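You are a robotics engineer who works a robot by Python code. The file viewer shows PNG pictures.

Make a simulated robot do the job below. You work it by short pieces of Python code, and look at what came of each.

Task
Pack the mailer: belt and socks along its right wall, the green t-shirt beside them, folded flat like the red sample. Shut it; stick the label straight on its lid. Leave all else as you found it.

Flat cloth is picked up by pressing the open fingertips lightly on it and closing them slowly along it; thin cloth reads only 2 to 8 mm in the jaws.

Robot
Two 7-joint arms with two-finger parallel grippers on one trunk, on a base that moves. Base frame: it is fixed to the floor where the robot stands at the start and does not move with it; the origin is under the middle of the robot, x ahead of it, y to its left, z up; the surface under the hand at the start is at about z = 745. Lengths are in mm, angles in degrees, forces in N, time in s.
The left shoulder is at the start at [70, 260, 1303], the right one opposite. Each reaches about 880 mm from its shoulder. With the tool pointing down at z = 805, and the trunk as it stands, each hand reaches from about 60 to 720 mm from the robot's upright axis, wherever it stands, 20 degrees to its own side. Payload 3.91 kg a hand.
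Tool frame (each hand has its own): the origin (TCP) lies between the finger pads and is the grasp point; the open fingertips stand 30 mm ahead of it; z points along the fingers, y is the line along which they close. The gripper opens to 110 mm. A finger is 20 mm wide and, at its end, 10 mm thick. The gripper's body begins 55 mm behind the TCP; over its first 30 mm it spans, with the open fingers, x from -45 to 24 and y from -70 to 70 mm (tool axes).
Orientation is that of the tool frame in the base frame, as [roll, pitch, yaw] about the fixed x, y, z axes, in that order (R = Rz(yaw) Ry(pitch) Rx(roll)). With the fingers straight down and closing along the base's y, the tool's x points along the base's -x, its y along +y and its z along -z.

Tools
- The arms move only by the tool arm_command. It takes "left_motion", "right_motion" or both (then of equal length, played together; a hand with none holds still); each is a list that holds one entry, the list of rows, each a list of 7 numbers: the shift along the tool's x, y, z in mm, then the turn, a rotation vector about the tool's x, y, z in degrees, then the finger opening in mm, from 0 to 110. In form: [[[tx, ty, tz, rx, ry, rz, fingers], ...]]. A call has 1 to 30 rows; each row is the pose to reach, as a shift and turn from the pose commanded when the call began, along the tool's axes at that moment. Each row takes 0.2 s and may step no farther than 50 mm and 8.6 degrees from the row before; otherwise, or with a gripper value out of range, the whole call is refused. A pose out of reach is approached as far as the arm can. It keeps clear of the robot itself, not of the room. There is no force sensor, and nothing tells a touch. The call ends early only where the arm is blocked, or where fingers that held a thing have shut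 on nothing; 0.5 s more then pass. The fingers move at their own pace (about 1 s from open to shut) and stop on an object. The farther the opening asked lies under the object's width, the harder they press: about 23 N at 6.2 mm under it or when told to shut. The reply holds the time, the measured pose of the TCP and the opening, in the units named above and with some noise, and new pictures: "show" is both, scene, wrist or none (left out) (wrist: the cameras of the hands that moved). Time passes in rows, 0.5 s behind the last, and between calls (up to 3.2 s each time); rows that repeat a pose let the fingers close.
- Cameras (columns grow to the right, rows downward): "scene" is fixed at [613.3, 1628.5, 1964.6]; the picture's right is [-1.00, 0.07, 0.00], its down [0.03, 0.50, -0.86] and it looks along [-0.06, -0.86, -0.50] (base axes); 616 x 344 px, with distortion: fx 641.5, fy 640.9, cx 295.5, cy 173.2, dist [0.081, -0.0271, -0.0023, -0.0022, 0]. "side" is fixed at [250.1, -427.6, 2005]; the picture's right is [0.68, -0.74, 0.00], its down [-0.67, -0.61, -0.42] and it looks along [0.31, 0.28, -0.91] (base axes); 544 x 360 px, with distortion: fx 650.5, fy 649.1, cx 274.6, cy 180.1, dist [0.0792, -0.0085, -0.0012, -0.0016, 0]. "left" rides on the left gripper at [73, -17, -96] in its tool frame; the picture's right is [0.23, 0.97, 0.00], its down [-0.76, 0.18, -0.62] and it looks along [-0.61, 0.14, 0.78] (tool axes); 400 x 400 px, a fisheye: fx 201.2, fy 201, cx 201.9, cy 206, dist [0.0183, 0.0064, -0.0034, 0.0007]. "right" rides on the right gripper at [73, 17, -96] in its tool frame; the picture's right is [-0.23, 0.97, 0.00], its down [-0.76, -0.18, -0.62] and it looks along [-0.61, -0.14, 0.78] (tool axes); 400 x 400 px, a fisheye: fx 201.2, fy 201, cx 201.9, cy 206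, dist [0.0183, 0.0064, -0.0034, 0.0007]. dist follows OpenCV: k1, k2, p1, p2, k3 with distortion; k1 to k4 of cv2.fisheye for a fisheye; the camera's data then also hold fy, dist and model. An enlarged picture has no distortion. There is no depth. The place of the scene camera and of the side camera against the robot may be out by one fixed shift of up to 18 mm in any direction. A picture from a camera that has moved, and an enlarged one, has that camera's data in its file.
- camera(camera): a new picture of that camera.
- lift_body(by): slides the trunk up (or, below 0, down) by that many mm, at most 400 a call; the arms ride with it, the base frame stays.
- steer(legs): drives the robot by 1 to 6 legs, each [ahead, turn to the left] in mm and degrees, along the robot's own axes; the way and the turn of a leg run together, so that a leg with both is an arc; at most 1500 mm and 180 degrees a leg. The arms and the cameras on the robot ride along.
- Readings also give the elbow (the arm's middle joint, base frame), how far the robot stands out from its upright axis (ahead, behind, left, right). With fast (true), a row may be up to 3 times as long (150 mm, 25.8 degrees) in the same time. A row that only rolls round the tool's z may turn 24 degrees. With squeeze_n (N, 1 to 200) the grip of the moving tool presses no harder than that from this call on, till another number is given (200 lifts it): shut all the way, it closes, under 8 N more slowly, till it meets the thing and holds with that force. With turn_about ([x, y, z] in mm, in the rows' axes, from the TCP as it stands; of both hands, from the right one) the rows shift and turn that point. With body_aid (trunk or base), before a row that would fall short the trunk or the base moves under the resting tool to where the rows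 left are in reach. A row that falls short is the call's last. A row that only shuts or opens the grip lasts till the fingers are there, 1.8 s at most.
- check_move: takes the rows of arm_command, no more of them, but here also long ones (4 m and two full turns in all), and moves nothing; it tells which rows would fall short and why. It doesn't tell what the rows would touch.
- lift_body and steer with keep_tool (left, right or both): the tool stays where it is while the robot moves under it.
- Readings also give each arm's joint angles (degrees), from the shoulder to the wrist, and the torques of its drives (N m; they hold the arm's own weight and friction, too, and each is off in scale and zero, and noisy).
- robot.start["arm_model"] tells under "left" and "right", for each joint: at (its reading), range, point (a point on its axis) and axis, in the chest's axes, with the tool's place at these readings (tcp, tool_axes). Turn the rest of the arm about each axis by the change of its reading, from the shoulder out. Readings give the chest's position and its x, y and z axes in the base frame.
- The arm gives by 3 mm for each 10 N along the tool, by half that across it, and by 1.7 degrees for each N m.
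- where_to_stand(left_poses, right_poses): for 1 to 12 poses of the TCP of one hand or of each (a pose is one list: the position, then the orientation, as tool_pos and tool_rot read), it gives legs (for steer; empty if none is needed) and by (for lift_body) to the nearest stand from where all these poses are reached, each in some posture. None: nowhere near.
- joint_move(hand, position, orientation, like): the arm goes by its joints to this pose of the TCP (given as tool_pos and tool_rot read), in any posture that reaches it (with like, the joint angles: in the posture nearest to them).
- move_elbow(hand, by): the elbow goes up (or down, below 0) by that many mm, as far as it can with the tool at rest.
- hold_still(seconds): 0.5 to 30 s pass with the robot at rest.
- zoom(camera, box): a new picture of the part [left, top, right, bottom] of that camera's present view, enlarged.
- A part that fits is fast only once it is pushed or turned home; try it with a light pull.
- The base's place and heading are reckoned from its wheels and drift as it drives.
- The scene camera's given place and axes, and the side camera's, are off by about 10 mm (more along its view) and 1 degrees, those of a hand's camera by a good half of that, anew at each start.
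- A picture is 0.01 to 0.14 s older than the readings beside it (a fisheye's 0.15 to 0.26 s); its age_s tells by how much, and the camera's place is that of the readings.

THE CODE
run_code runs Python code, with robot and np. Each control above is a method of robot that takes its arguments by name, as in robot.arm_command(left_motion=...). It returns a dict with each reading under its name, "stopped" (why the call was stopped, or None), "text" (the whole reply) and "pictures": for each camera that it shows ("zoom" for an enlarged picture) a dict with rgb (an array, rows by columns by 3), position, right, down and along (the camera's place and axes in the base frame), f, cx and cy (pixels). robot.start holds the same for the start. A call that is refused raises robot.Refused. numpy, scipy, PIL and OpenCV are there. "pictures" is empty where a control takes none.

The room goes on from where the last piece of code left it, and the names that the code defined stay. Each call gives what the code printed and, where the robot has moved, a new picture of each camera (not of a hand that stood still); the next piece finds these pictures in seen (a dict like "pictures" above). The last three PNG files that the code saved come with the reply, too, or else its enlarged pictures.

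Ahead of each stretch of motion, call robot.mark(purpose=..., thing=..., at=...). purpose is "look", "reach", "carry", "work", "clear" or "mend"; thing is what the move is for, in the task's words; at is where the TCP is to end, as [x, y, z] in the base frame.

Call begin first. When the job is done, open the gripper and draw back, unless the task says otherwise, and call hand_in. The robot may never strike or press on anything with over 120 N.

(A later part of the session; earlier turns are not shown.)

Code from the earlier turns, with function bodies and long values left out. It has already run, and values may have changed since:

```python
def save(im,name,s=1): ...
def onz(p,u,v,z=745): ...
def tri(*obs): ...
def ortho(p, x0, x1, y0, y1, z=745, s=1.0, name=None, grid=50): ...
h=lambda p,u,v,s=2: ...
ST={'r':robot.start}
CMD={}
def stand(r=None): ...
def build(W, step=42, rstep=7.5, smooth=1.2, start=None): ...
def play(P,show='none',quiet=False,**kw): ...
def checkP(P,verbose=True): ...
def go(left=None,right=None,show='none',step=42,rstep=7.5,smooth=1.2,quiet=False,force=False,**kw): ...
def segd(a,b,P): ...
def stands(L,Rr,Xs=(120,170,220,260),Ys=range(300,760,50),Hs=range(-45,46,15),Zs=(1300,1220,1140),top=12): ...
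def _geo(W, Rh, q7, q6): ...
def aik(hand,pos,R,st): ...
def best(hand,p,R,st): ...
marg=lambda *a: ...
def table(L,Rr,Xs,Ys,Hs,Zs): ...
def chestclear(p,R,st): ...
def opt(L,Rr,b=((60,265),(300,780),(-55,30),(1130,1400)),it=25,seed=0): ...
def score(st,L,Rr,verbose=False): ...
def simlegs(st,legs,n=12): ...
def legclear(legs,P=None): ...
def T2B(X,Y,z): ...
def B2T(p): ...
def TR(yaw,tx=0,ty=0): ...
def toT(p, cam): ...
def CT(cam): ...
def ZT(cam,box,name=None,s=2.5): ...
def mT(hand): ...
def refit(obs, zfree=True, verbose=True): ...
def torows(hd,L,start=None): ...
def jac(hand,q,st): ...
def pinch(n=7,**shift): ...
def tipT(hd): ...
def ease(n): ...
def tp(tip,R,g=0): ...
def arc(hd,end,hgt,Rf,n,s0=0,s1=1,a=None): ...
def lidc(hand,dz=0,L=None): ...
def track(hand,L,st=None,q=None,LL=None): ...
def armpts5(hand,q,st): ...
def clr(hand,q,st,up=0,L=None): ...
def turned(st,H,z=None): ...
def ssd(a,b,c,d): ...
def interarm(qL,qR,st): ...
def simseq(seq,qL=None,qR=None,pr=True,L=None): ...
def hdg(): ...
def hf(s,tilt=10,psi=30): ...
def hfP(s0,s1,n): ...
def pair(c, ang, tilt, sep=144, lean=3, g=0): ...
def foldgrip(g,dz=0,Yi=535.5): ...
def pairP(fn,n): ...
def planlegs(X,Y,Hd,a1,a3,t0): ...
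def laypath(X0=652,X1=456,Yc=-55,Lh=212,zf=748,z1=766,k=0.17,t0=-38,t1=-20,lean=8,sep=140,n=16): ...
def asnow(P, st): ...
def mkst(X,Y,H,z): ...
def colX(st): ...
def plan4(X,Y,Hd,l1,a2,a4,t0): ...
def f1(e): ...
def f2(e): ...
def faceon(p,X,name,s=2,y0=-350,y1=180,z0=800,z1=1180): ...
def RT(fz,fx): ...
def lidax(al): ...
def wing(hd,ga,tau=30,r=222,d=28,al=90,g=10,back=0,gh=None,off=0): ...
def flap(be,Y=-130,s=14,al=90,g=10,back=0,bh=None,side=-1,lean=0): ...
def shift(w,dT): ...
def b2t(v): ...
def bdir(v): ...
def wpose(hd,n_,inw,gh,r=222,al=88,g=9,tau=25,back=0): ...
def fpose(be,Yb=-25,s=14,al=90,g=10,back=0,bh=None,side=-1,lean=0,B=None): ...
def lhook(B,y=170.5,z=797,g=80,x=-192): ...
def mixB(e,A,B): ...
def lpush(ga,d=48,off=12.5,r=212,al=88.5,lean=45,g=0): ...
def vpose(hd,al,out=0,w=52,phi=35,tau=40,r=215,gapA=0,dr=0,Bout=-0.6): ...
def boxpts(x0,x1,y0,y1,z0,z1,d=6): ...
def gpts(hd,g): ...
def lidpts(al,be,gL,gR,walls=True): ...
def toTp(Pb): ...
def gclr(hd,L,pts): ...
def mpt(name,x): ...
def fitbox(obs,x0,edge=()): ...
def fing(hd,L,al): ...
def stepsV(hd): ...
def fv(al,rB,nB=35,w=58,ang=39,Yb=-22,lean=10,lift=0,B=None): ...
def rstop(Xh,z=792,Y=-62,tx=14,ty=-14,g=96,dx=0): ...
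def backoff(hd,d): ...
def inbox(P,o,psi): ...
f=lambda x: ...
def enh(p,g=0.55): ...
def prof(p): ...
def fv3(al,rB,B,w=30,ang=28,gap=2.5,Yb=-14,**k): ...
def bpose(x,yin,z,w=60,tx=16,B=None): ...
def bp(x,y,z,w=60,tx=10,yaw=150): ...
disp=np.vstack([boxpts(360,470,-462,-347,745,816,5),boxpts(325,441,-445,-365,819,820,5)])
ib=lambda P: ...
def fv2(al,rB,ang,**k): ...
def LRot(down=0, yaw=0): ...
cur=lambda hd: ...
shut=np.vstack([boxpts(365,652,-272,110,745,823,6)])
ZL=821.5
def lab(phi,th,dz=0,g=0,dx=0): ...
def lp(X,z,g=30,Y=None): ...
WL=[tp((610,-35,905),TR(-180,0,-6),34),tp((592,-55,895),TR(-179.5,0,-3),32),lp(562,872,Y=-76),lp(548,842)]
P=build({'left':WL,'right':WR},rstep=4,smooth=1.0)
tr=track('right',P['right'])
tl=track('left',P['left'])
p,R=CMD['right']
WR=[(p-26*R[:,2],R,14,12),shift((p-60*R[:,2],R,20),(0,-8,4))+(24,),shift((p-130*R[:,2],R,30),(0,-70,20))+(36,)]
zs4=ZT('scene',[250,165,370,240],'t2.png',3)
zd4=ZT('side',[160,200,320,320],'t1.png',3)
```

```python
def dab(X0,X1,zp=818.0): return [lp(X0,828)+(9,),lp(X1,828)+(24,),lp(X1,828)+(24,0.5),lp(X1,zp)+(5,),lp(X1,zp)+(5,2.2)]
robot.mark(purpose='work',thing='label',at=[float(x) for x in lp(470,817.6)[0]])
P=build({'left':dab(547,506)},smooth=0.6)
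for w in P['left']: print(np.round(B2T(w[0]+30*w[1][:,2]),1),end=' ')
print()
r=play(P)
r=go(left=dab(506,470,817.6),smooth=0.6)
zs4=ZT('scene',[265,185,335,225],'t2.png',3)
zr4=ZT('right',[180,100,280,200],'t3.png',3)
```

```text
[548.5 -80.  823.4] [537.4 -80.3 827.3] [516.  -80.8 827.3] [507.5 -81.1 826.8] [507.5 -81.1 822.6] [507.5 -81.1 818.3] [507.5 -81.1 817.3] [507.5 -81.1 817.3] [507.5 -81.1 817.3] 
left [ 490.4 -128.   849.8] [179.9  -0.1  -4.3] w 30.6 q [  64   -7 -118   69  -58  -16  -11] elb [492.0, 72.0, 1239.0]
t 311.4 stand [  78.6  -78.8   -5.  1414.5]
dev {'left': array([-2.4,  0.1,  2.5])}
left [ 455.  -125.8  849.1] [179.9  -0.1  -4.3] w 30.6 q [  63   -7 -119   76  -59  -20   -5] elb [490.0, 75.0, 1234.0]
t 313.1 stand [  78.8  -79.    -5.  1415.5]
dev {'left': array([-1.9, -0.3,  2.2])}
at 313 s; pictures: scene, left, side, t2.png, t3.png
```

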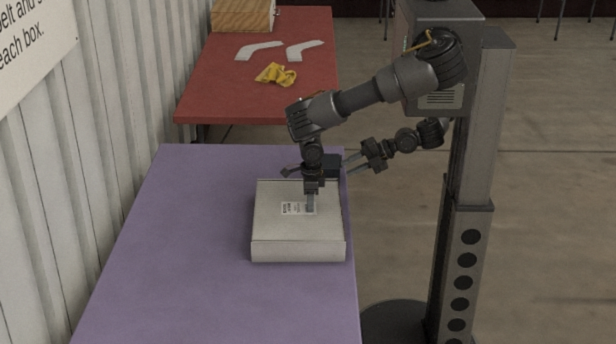

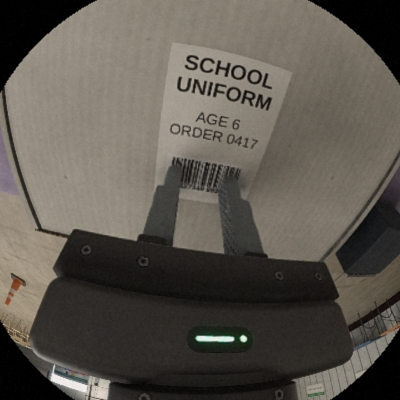

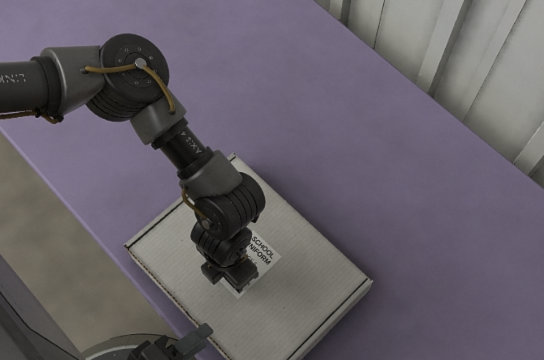

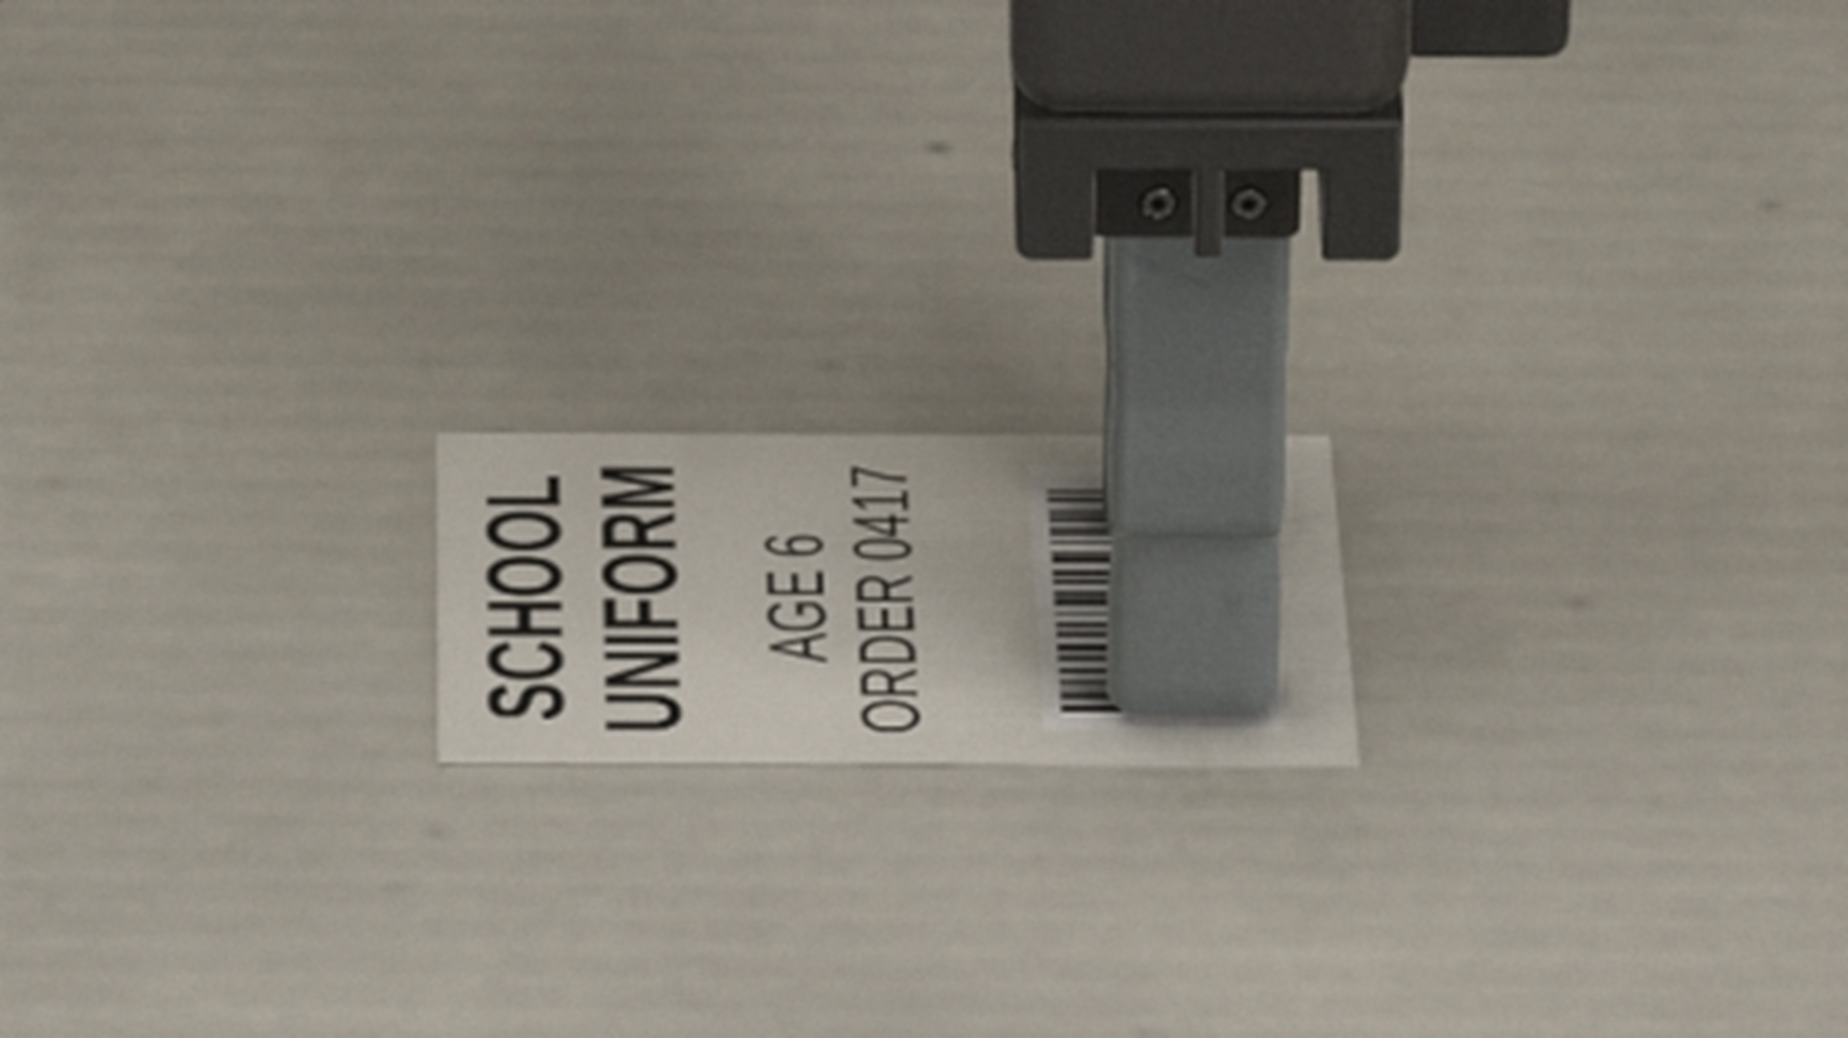

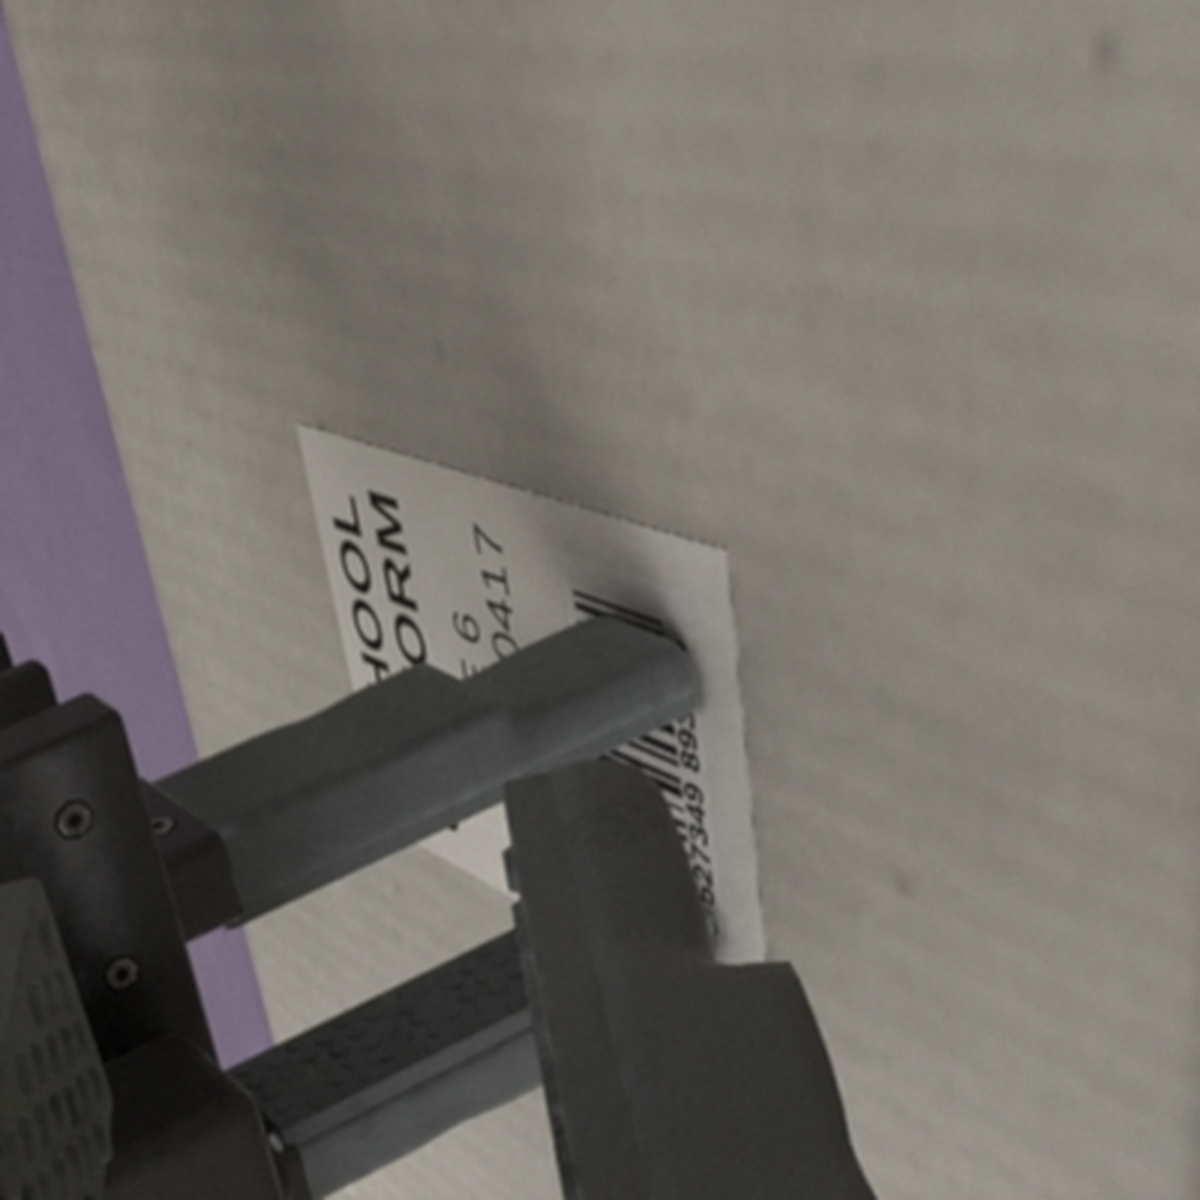

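```python
zs5=ZT('scene',[240,165,360,270],'t2.png',3)
zr5=ZT('right',[240,0,370,130],'t3.png',3)
print(ST['r']['left_joint torques'])
```

```text
[20.51, -1.7, 4.28, 4.63, 0.08, -0.16, -0.06]
at 313 s; pictures: t2.png, t3.png
```

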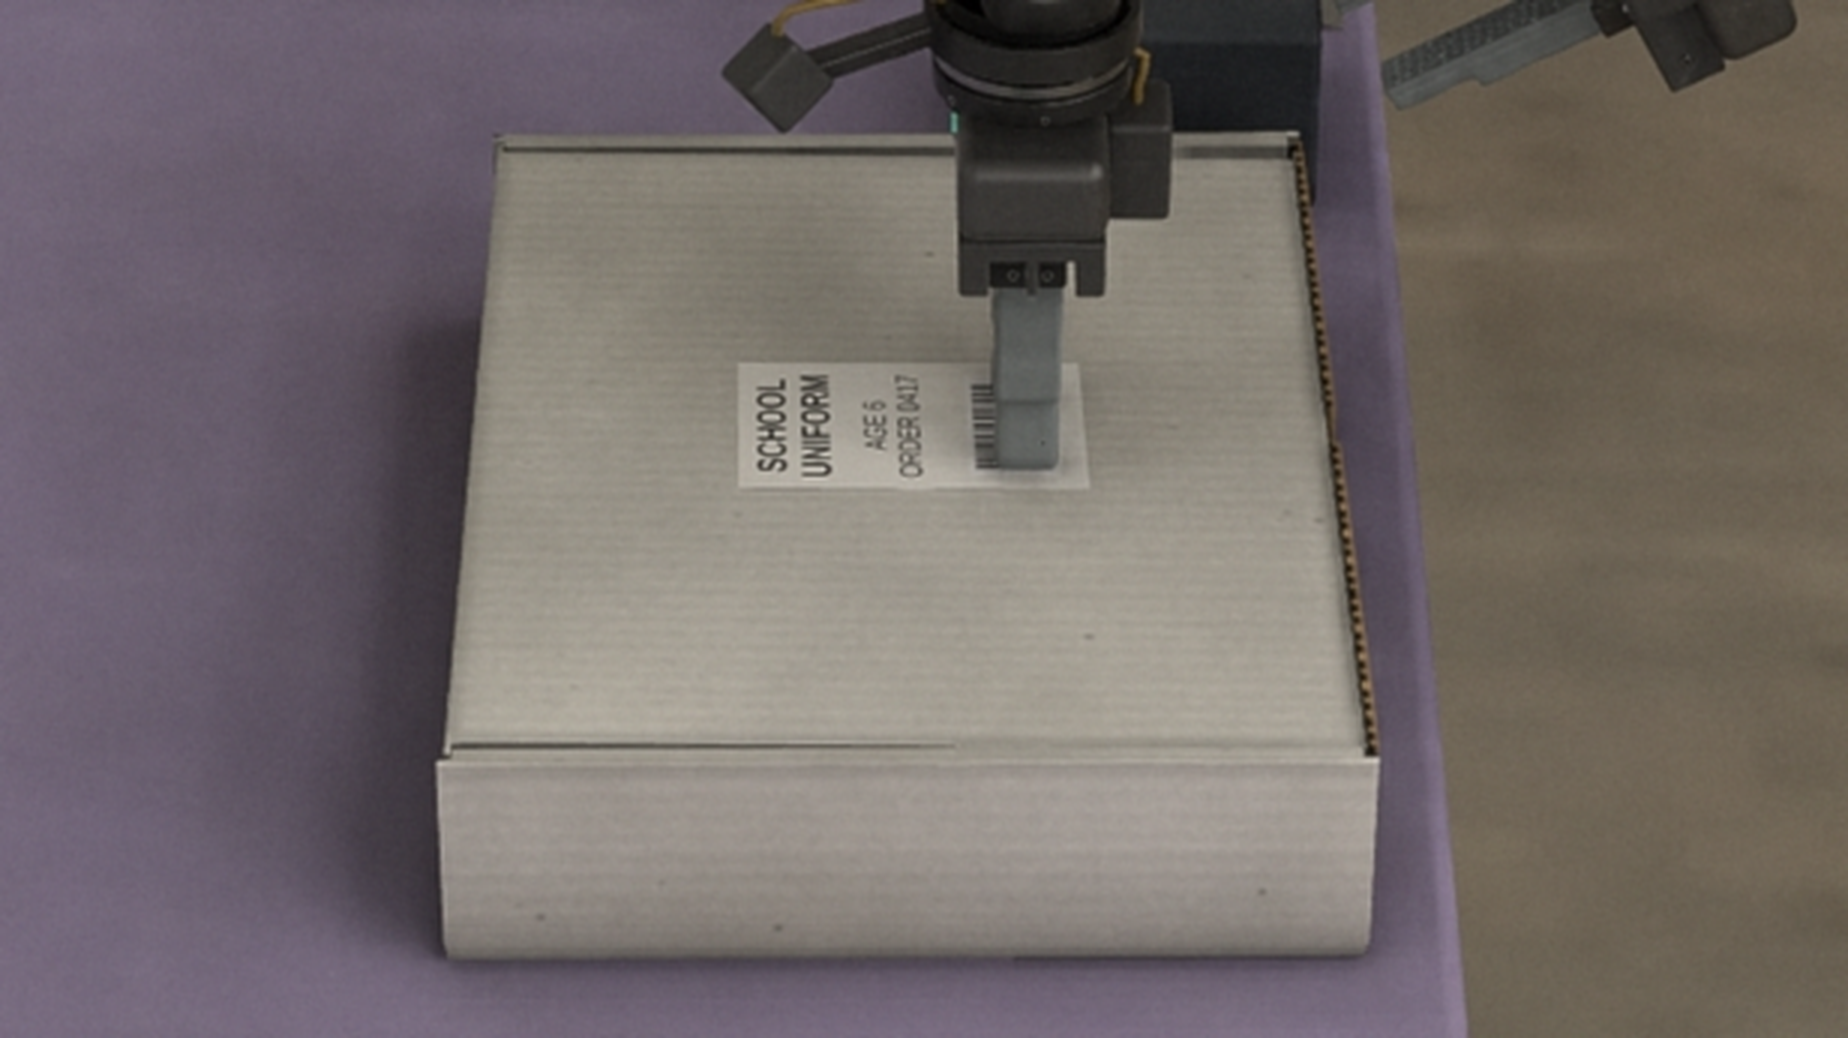

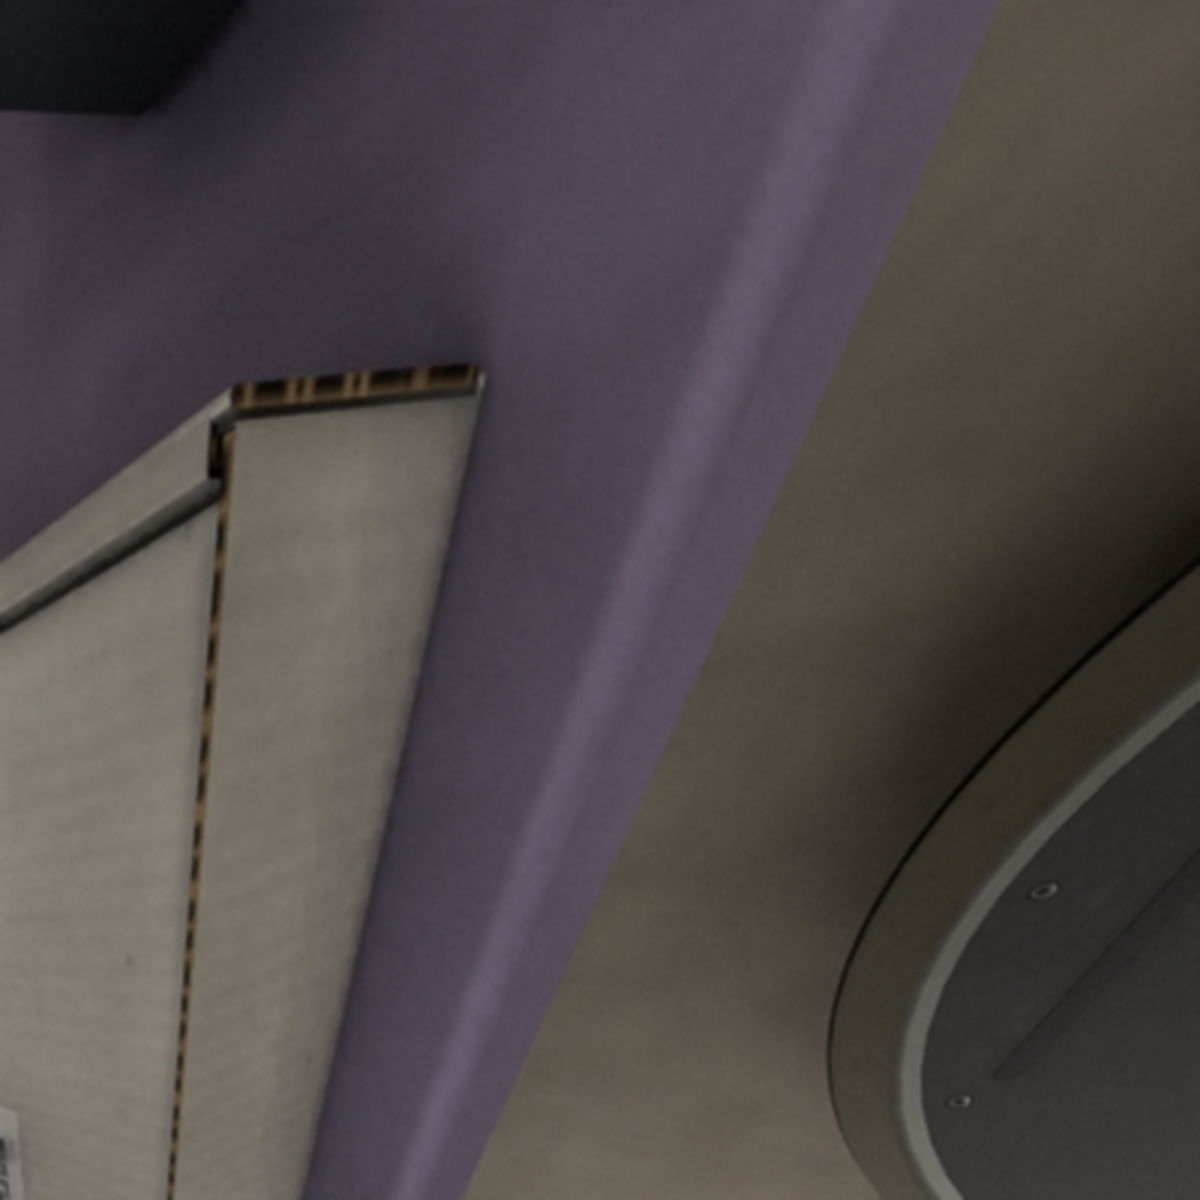

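```python
r=go(left=[lp(470,815.2)+(2,)],smooth=0.4)
print(r['left_joint torques'])
zr5=ZT('right',[240,0,370,130],'t3.png',2)
```

```text
left [ 455.  -125.8  848.9] [179.9  -0.2  -4.3] w 30.6 q [  63   -7 -119   76  -59  -20   -5] elb [489.0, 74.0, 1234.0]
t 313.6 stand [  78.2  -78.7   -5.  1415.6]
dev {'left': array([-1.9, -0.3,  4.4])}
[17.23, -2.14, 3.23, 3.47, 0.56, -0.17, -0.16]
at 314 s; pictures: scene, side, t3.png
```

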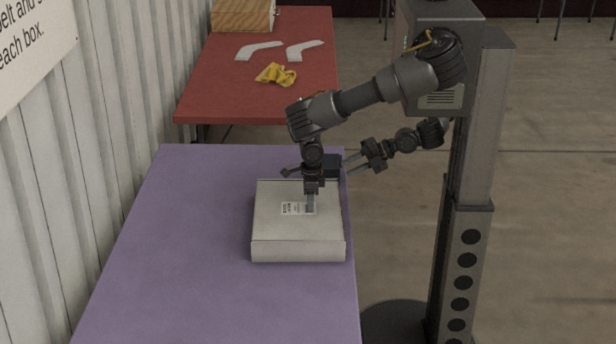

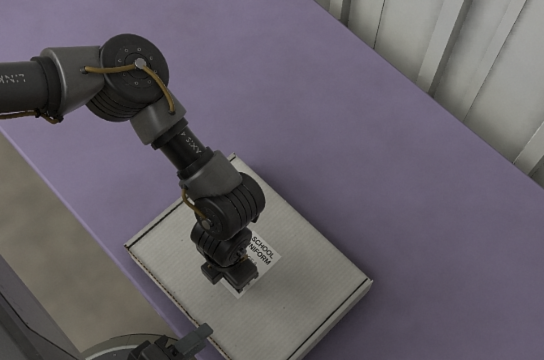

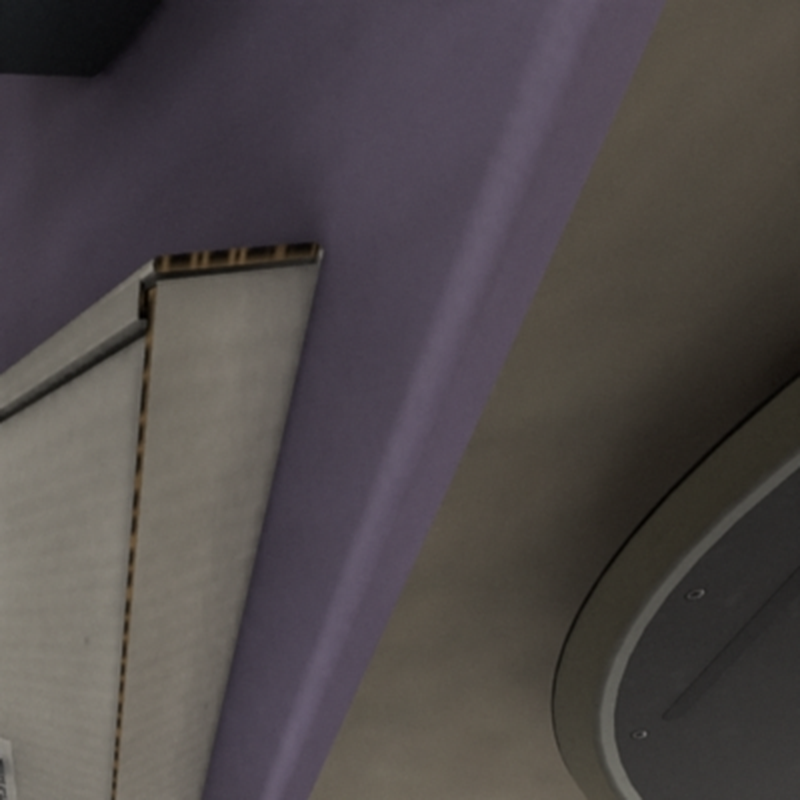

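```python
robot.mark(purpose='work',thing='label',at=[float(x) for x in lp(546,816.2)[0]])
def dab2(X0,X1,zp): return [lp(X0,827)+(9,),lp(X1,827)+(24,),lp(X1,827)+(24,0.4),lp(X1,zp)+(5,),lp(X1,zp)+(5,1.5)]
r=go(left=dab2(470,508,815.7),smooth=0.6)
r=go(left=dab2(508,546,816.2),smooth=0.6)
WL=[lp(546,850,g=32)+(20,),tp((520,0,930),TR(-176,0,0),60),tp((450,150,990),TR(-170,0,0),90)]
WR=[cur('right'),shift((CMD['right'][0],CMD['right'][1],60),(-15,-50,25)),shift((CMD['right'][0],CMD['right'][1],90),(-30,-120,50))]
P=build({'left':WL,'right':WR},step=36)
robot.mark(purpose='clear',thing='mailer',at=[float(x) for x in WL[-1][0]])
print(gclr('right',P['right'],np.vstack([shut,disp])))
if checkP(P): r=play(P)
zs5=ZT('scene',[240,150,360,270],'t2.png',3)
zd5=ZT('side',[100,130,400,360])
im=ortho(zd5,340,680,-300,140,820.5,3,'t1.png',0)
```

```text
left [ 492.4 -128.7  849.6] [179.9  -0.2  -4.4] w 30.7 q [  64   -8 -119   68  -58  -15  -11] elb [491.0, 69.0, 1241.0]
t 315.3 stand [  77.3  -78.3   -5.  1415.7]
dev {'left': array([-2.4, -0.5,  4.6])}
left [ 531.  -131.5  850.1] [179.9  -0.3  -4.3] w 30.7 q [  65   -9 -119   59  -57  -10  -17] elb [491.0, 59.0, 1246.0]
t 317.0 stand [  77.6  -78.5   -5.  1415.7]
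dev {'left': array([-1.7, -0.6,  4.6])}
[(81, 135), (81, 135), (83, 139), (88, 147), (93, 155), (98, 162), (102, 168), (105, 173), (109, 178), (113, 177), (117, 177), (118, 177)]
12 rows: every row is in reach
left [ 456.7  106.9 1021.6] [-179.7   -0.1    4.1] w 90.6 q [  84   31 -114  129  -71  -21   14] elb [520.0, 317.0, 1366.0]
right [ 272.3 -304.4  990.8] [-118.2   -0.1  -93.9] w 91.0 q [ -38   29  -60  133   64  -11 -100] elb [-86.0, -486.0, 1133.0]
t 320.3 stand [  78.9  -78.6   -5.  1414.3]
dev {'left': array([-1.1, -0.6,  1.6]), 'right': array([-1.4, -0.5,  1.4])}
at 320 s; pictures: scene, right, left, side, t2.png, t1.png
```

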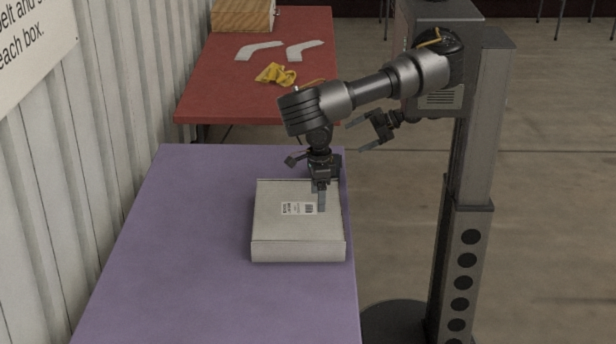

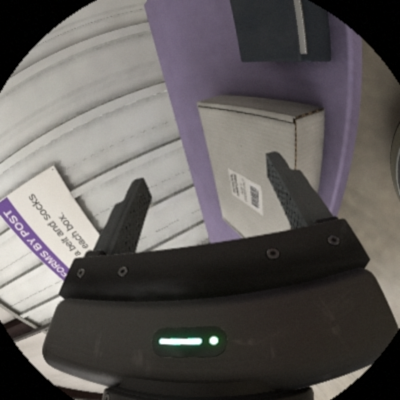

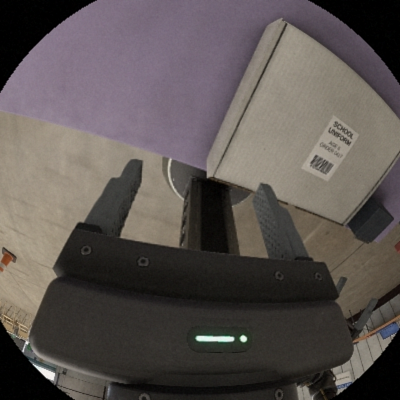

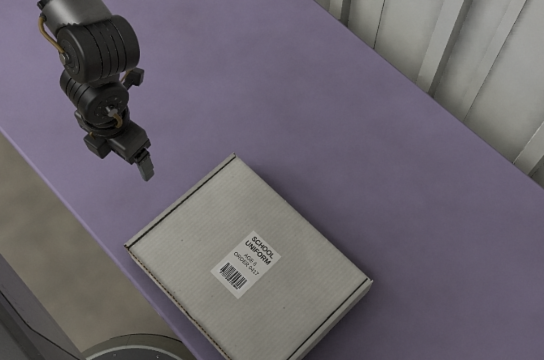

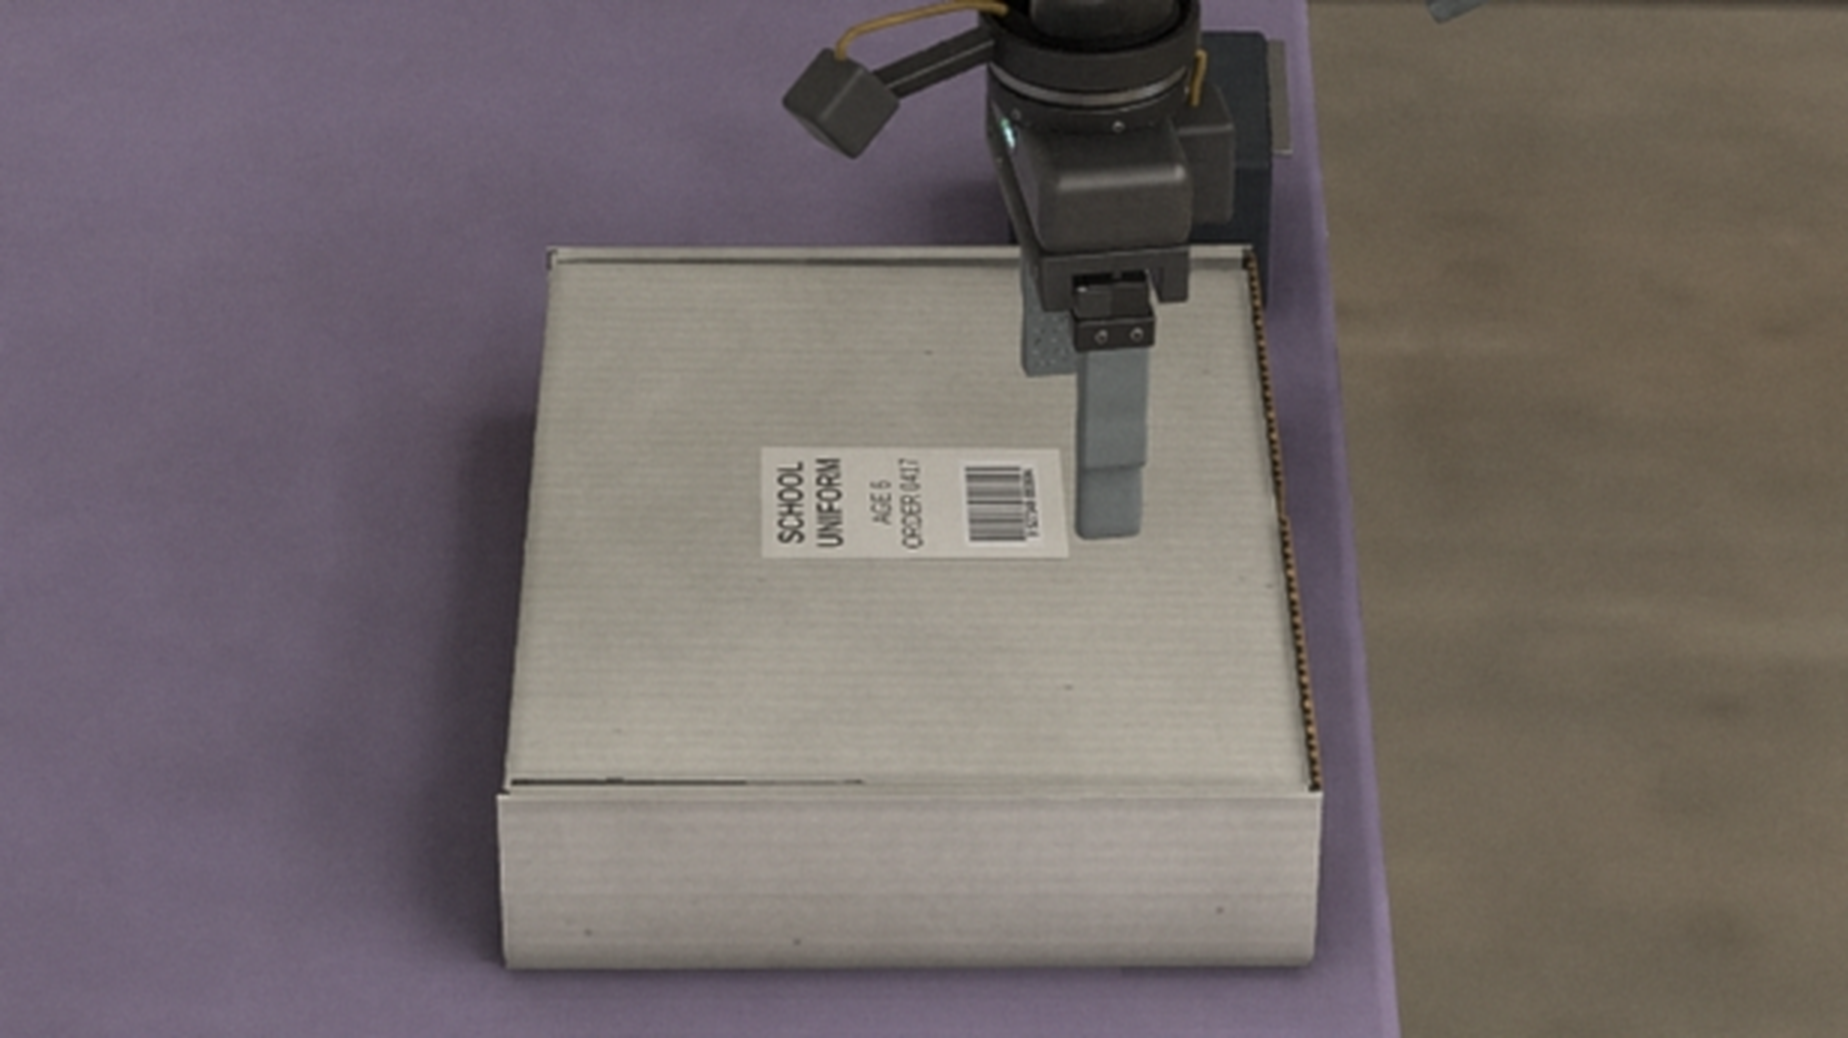

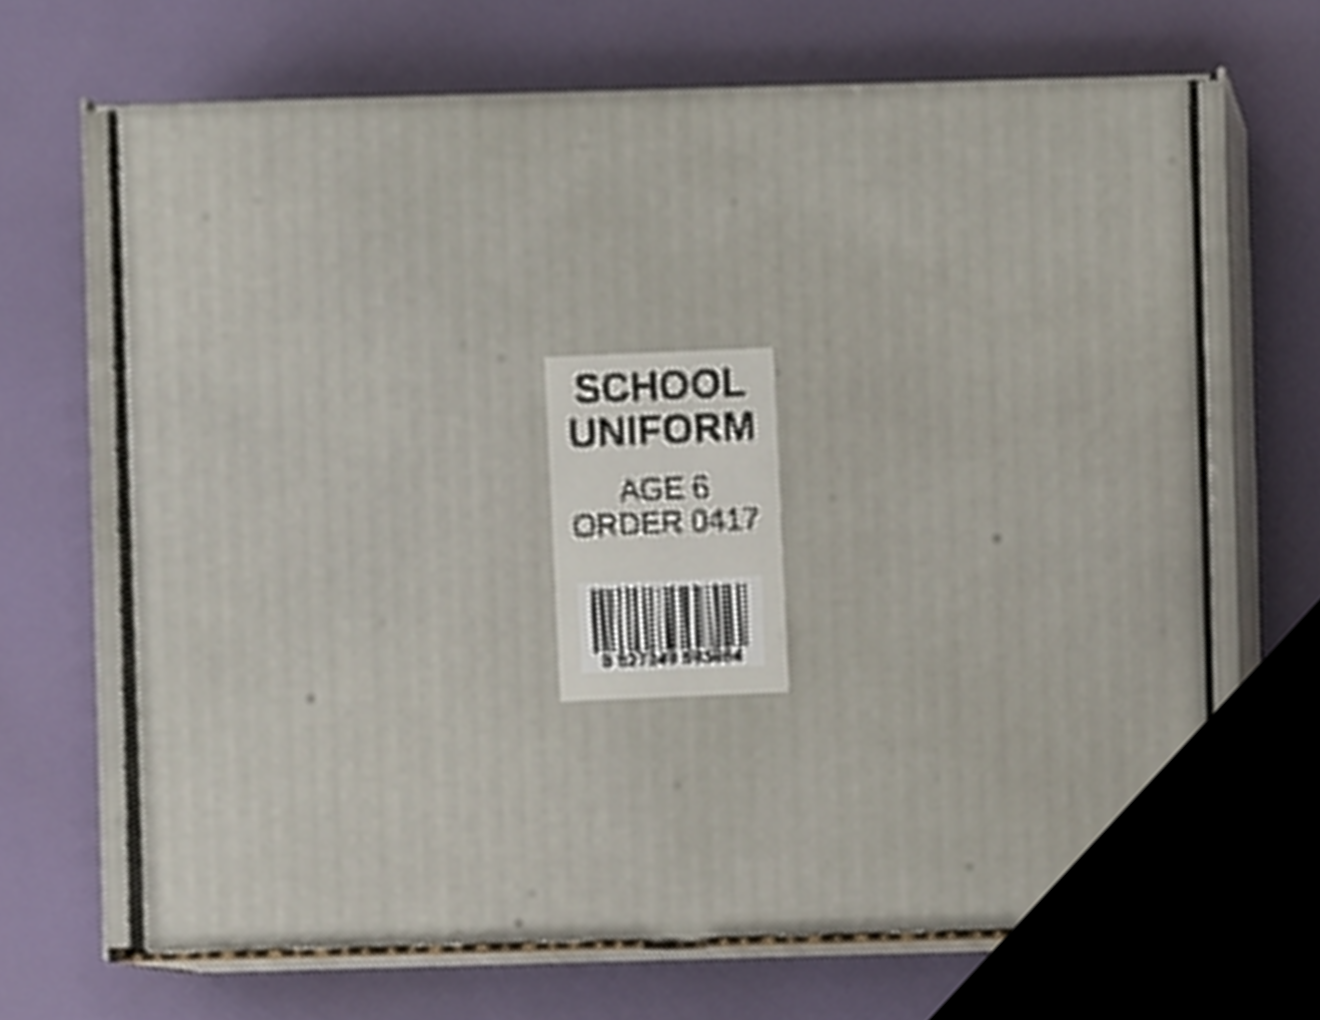

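```python
A=robot.start['pictures'];s=robot.camera(camera='scene')['pictures']['scene']['rgb'];d=robot.camera(camera='side')['pictures']['side']['rgb']
save(np.vstack([A['scene']['rgb'],s]),'t1.png',2)
save(np.vstack([A['side']['rgb'],d]),'t2.png',2)
zl=ZT('left',[290,90,390,190],'t3.png',2)
```

```text
at 320 s; pictures: t1.png, t2.png, t3.png
```

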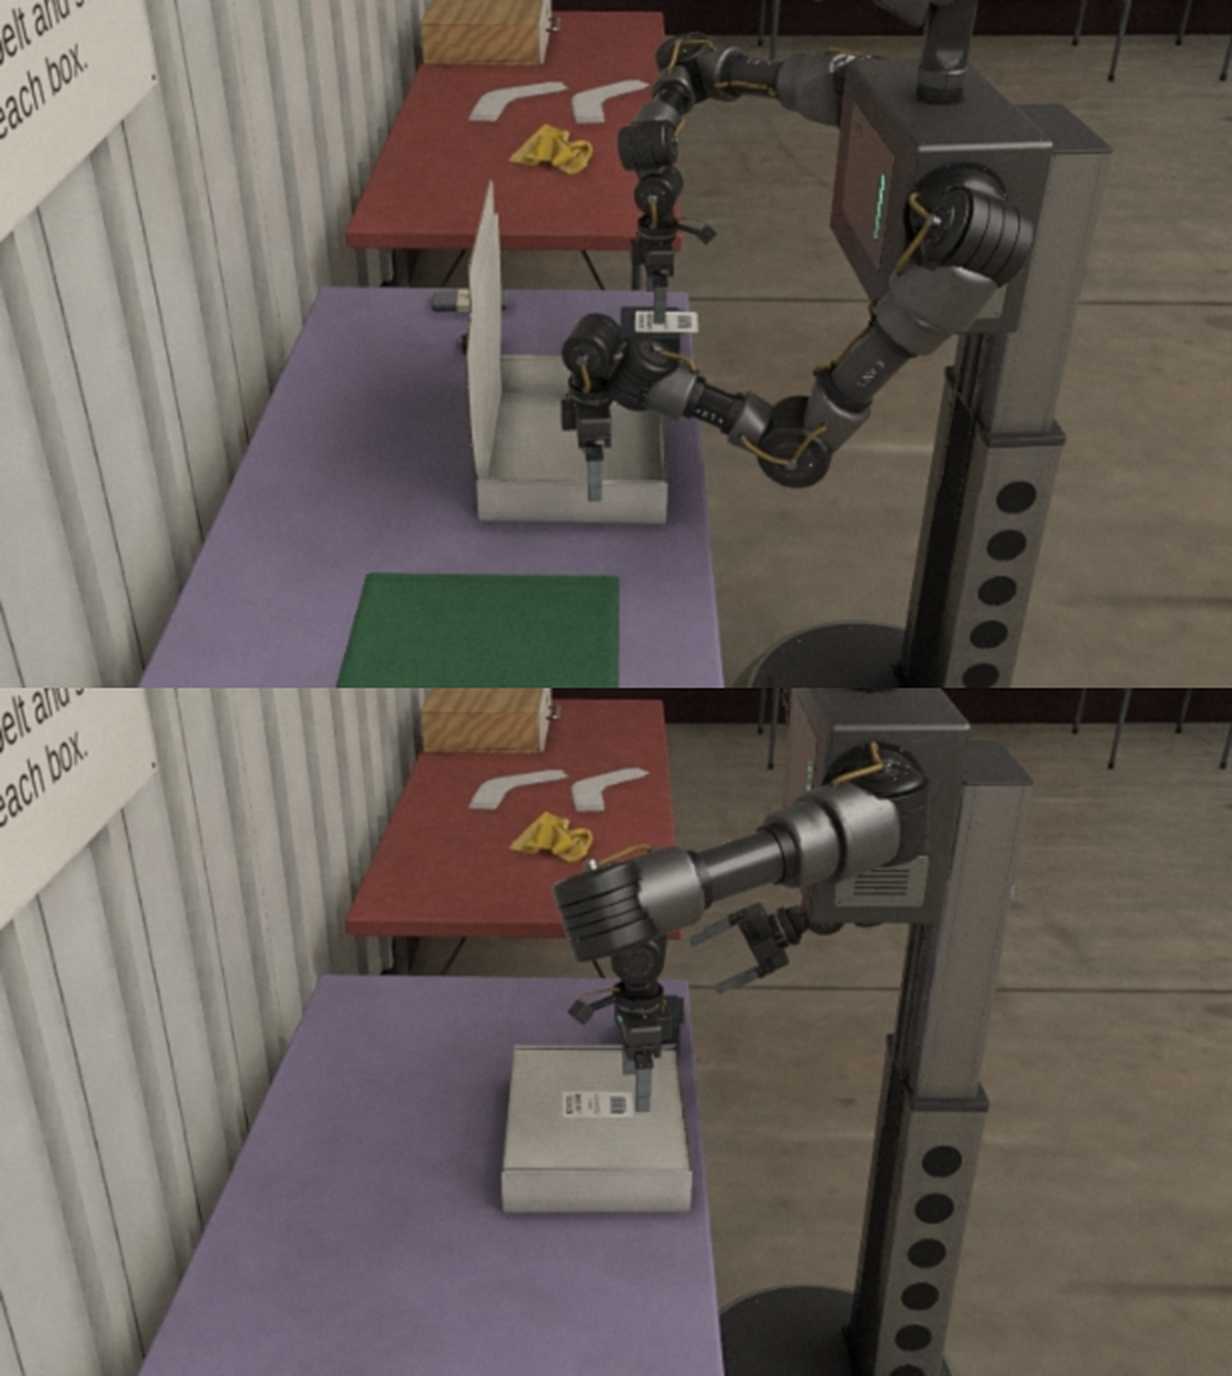

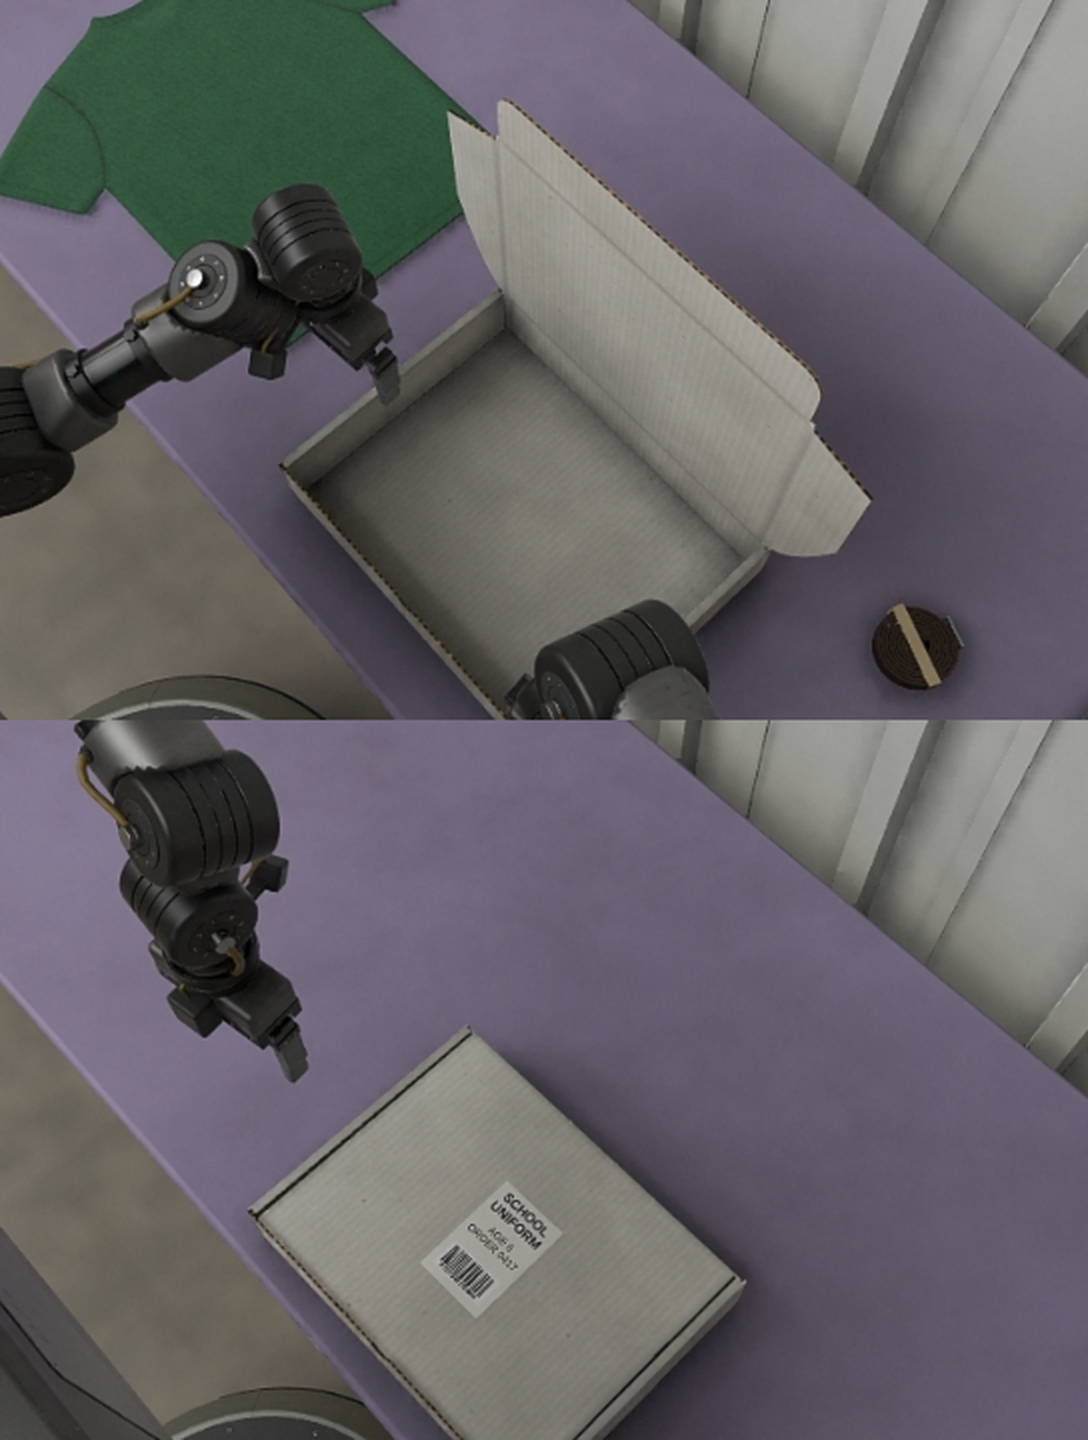

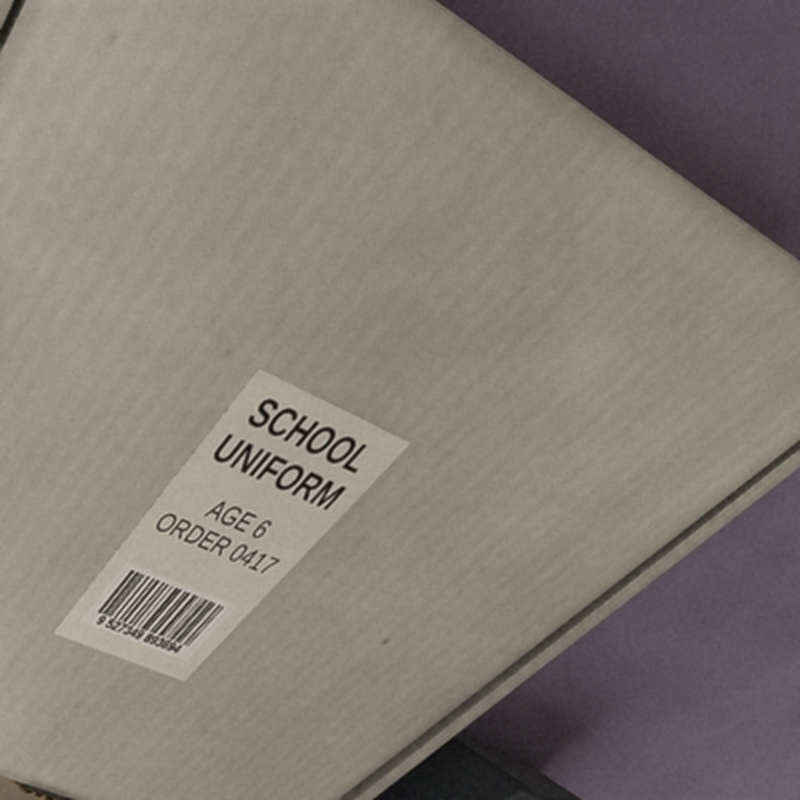

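Request:
hand_in()

```text
Handed in.
```

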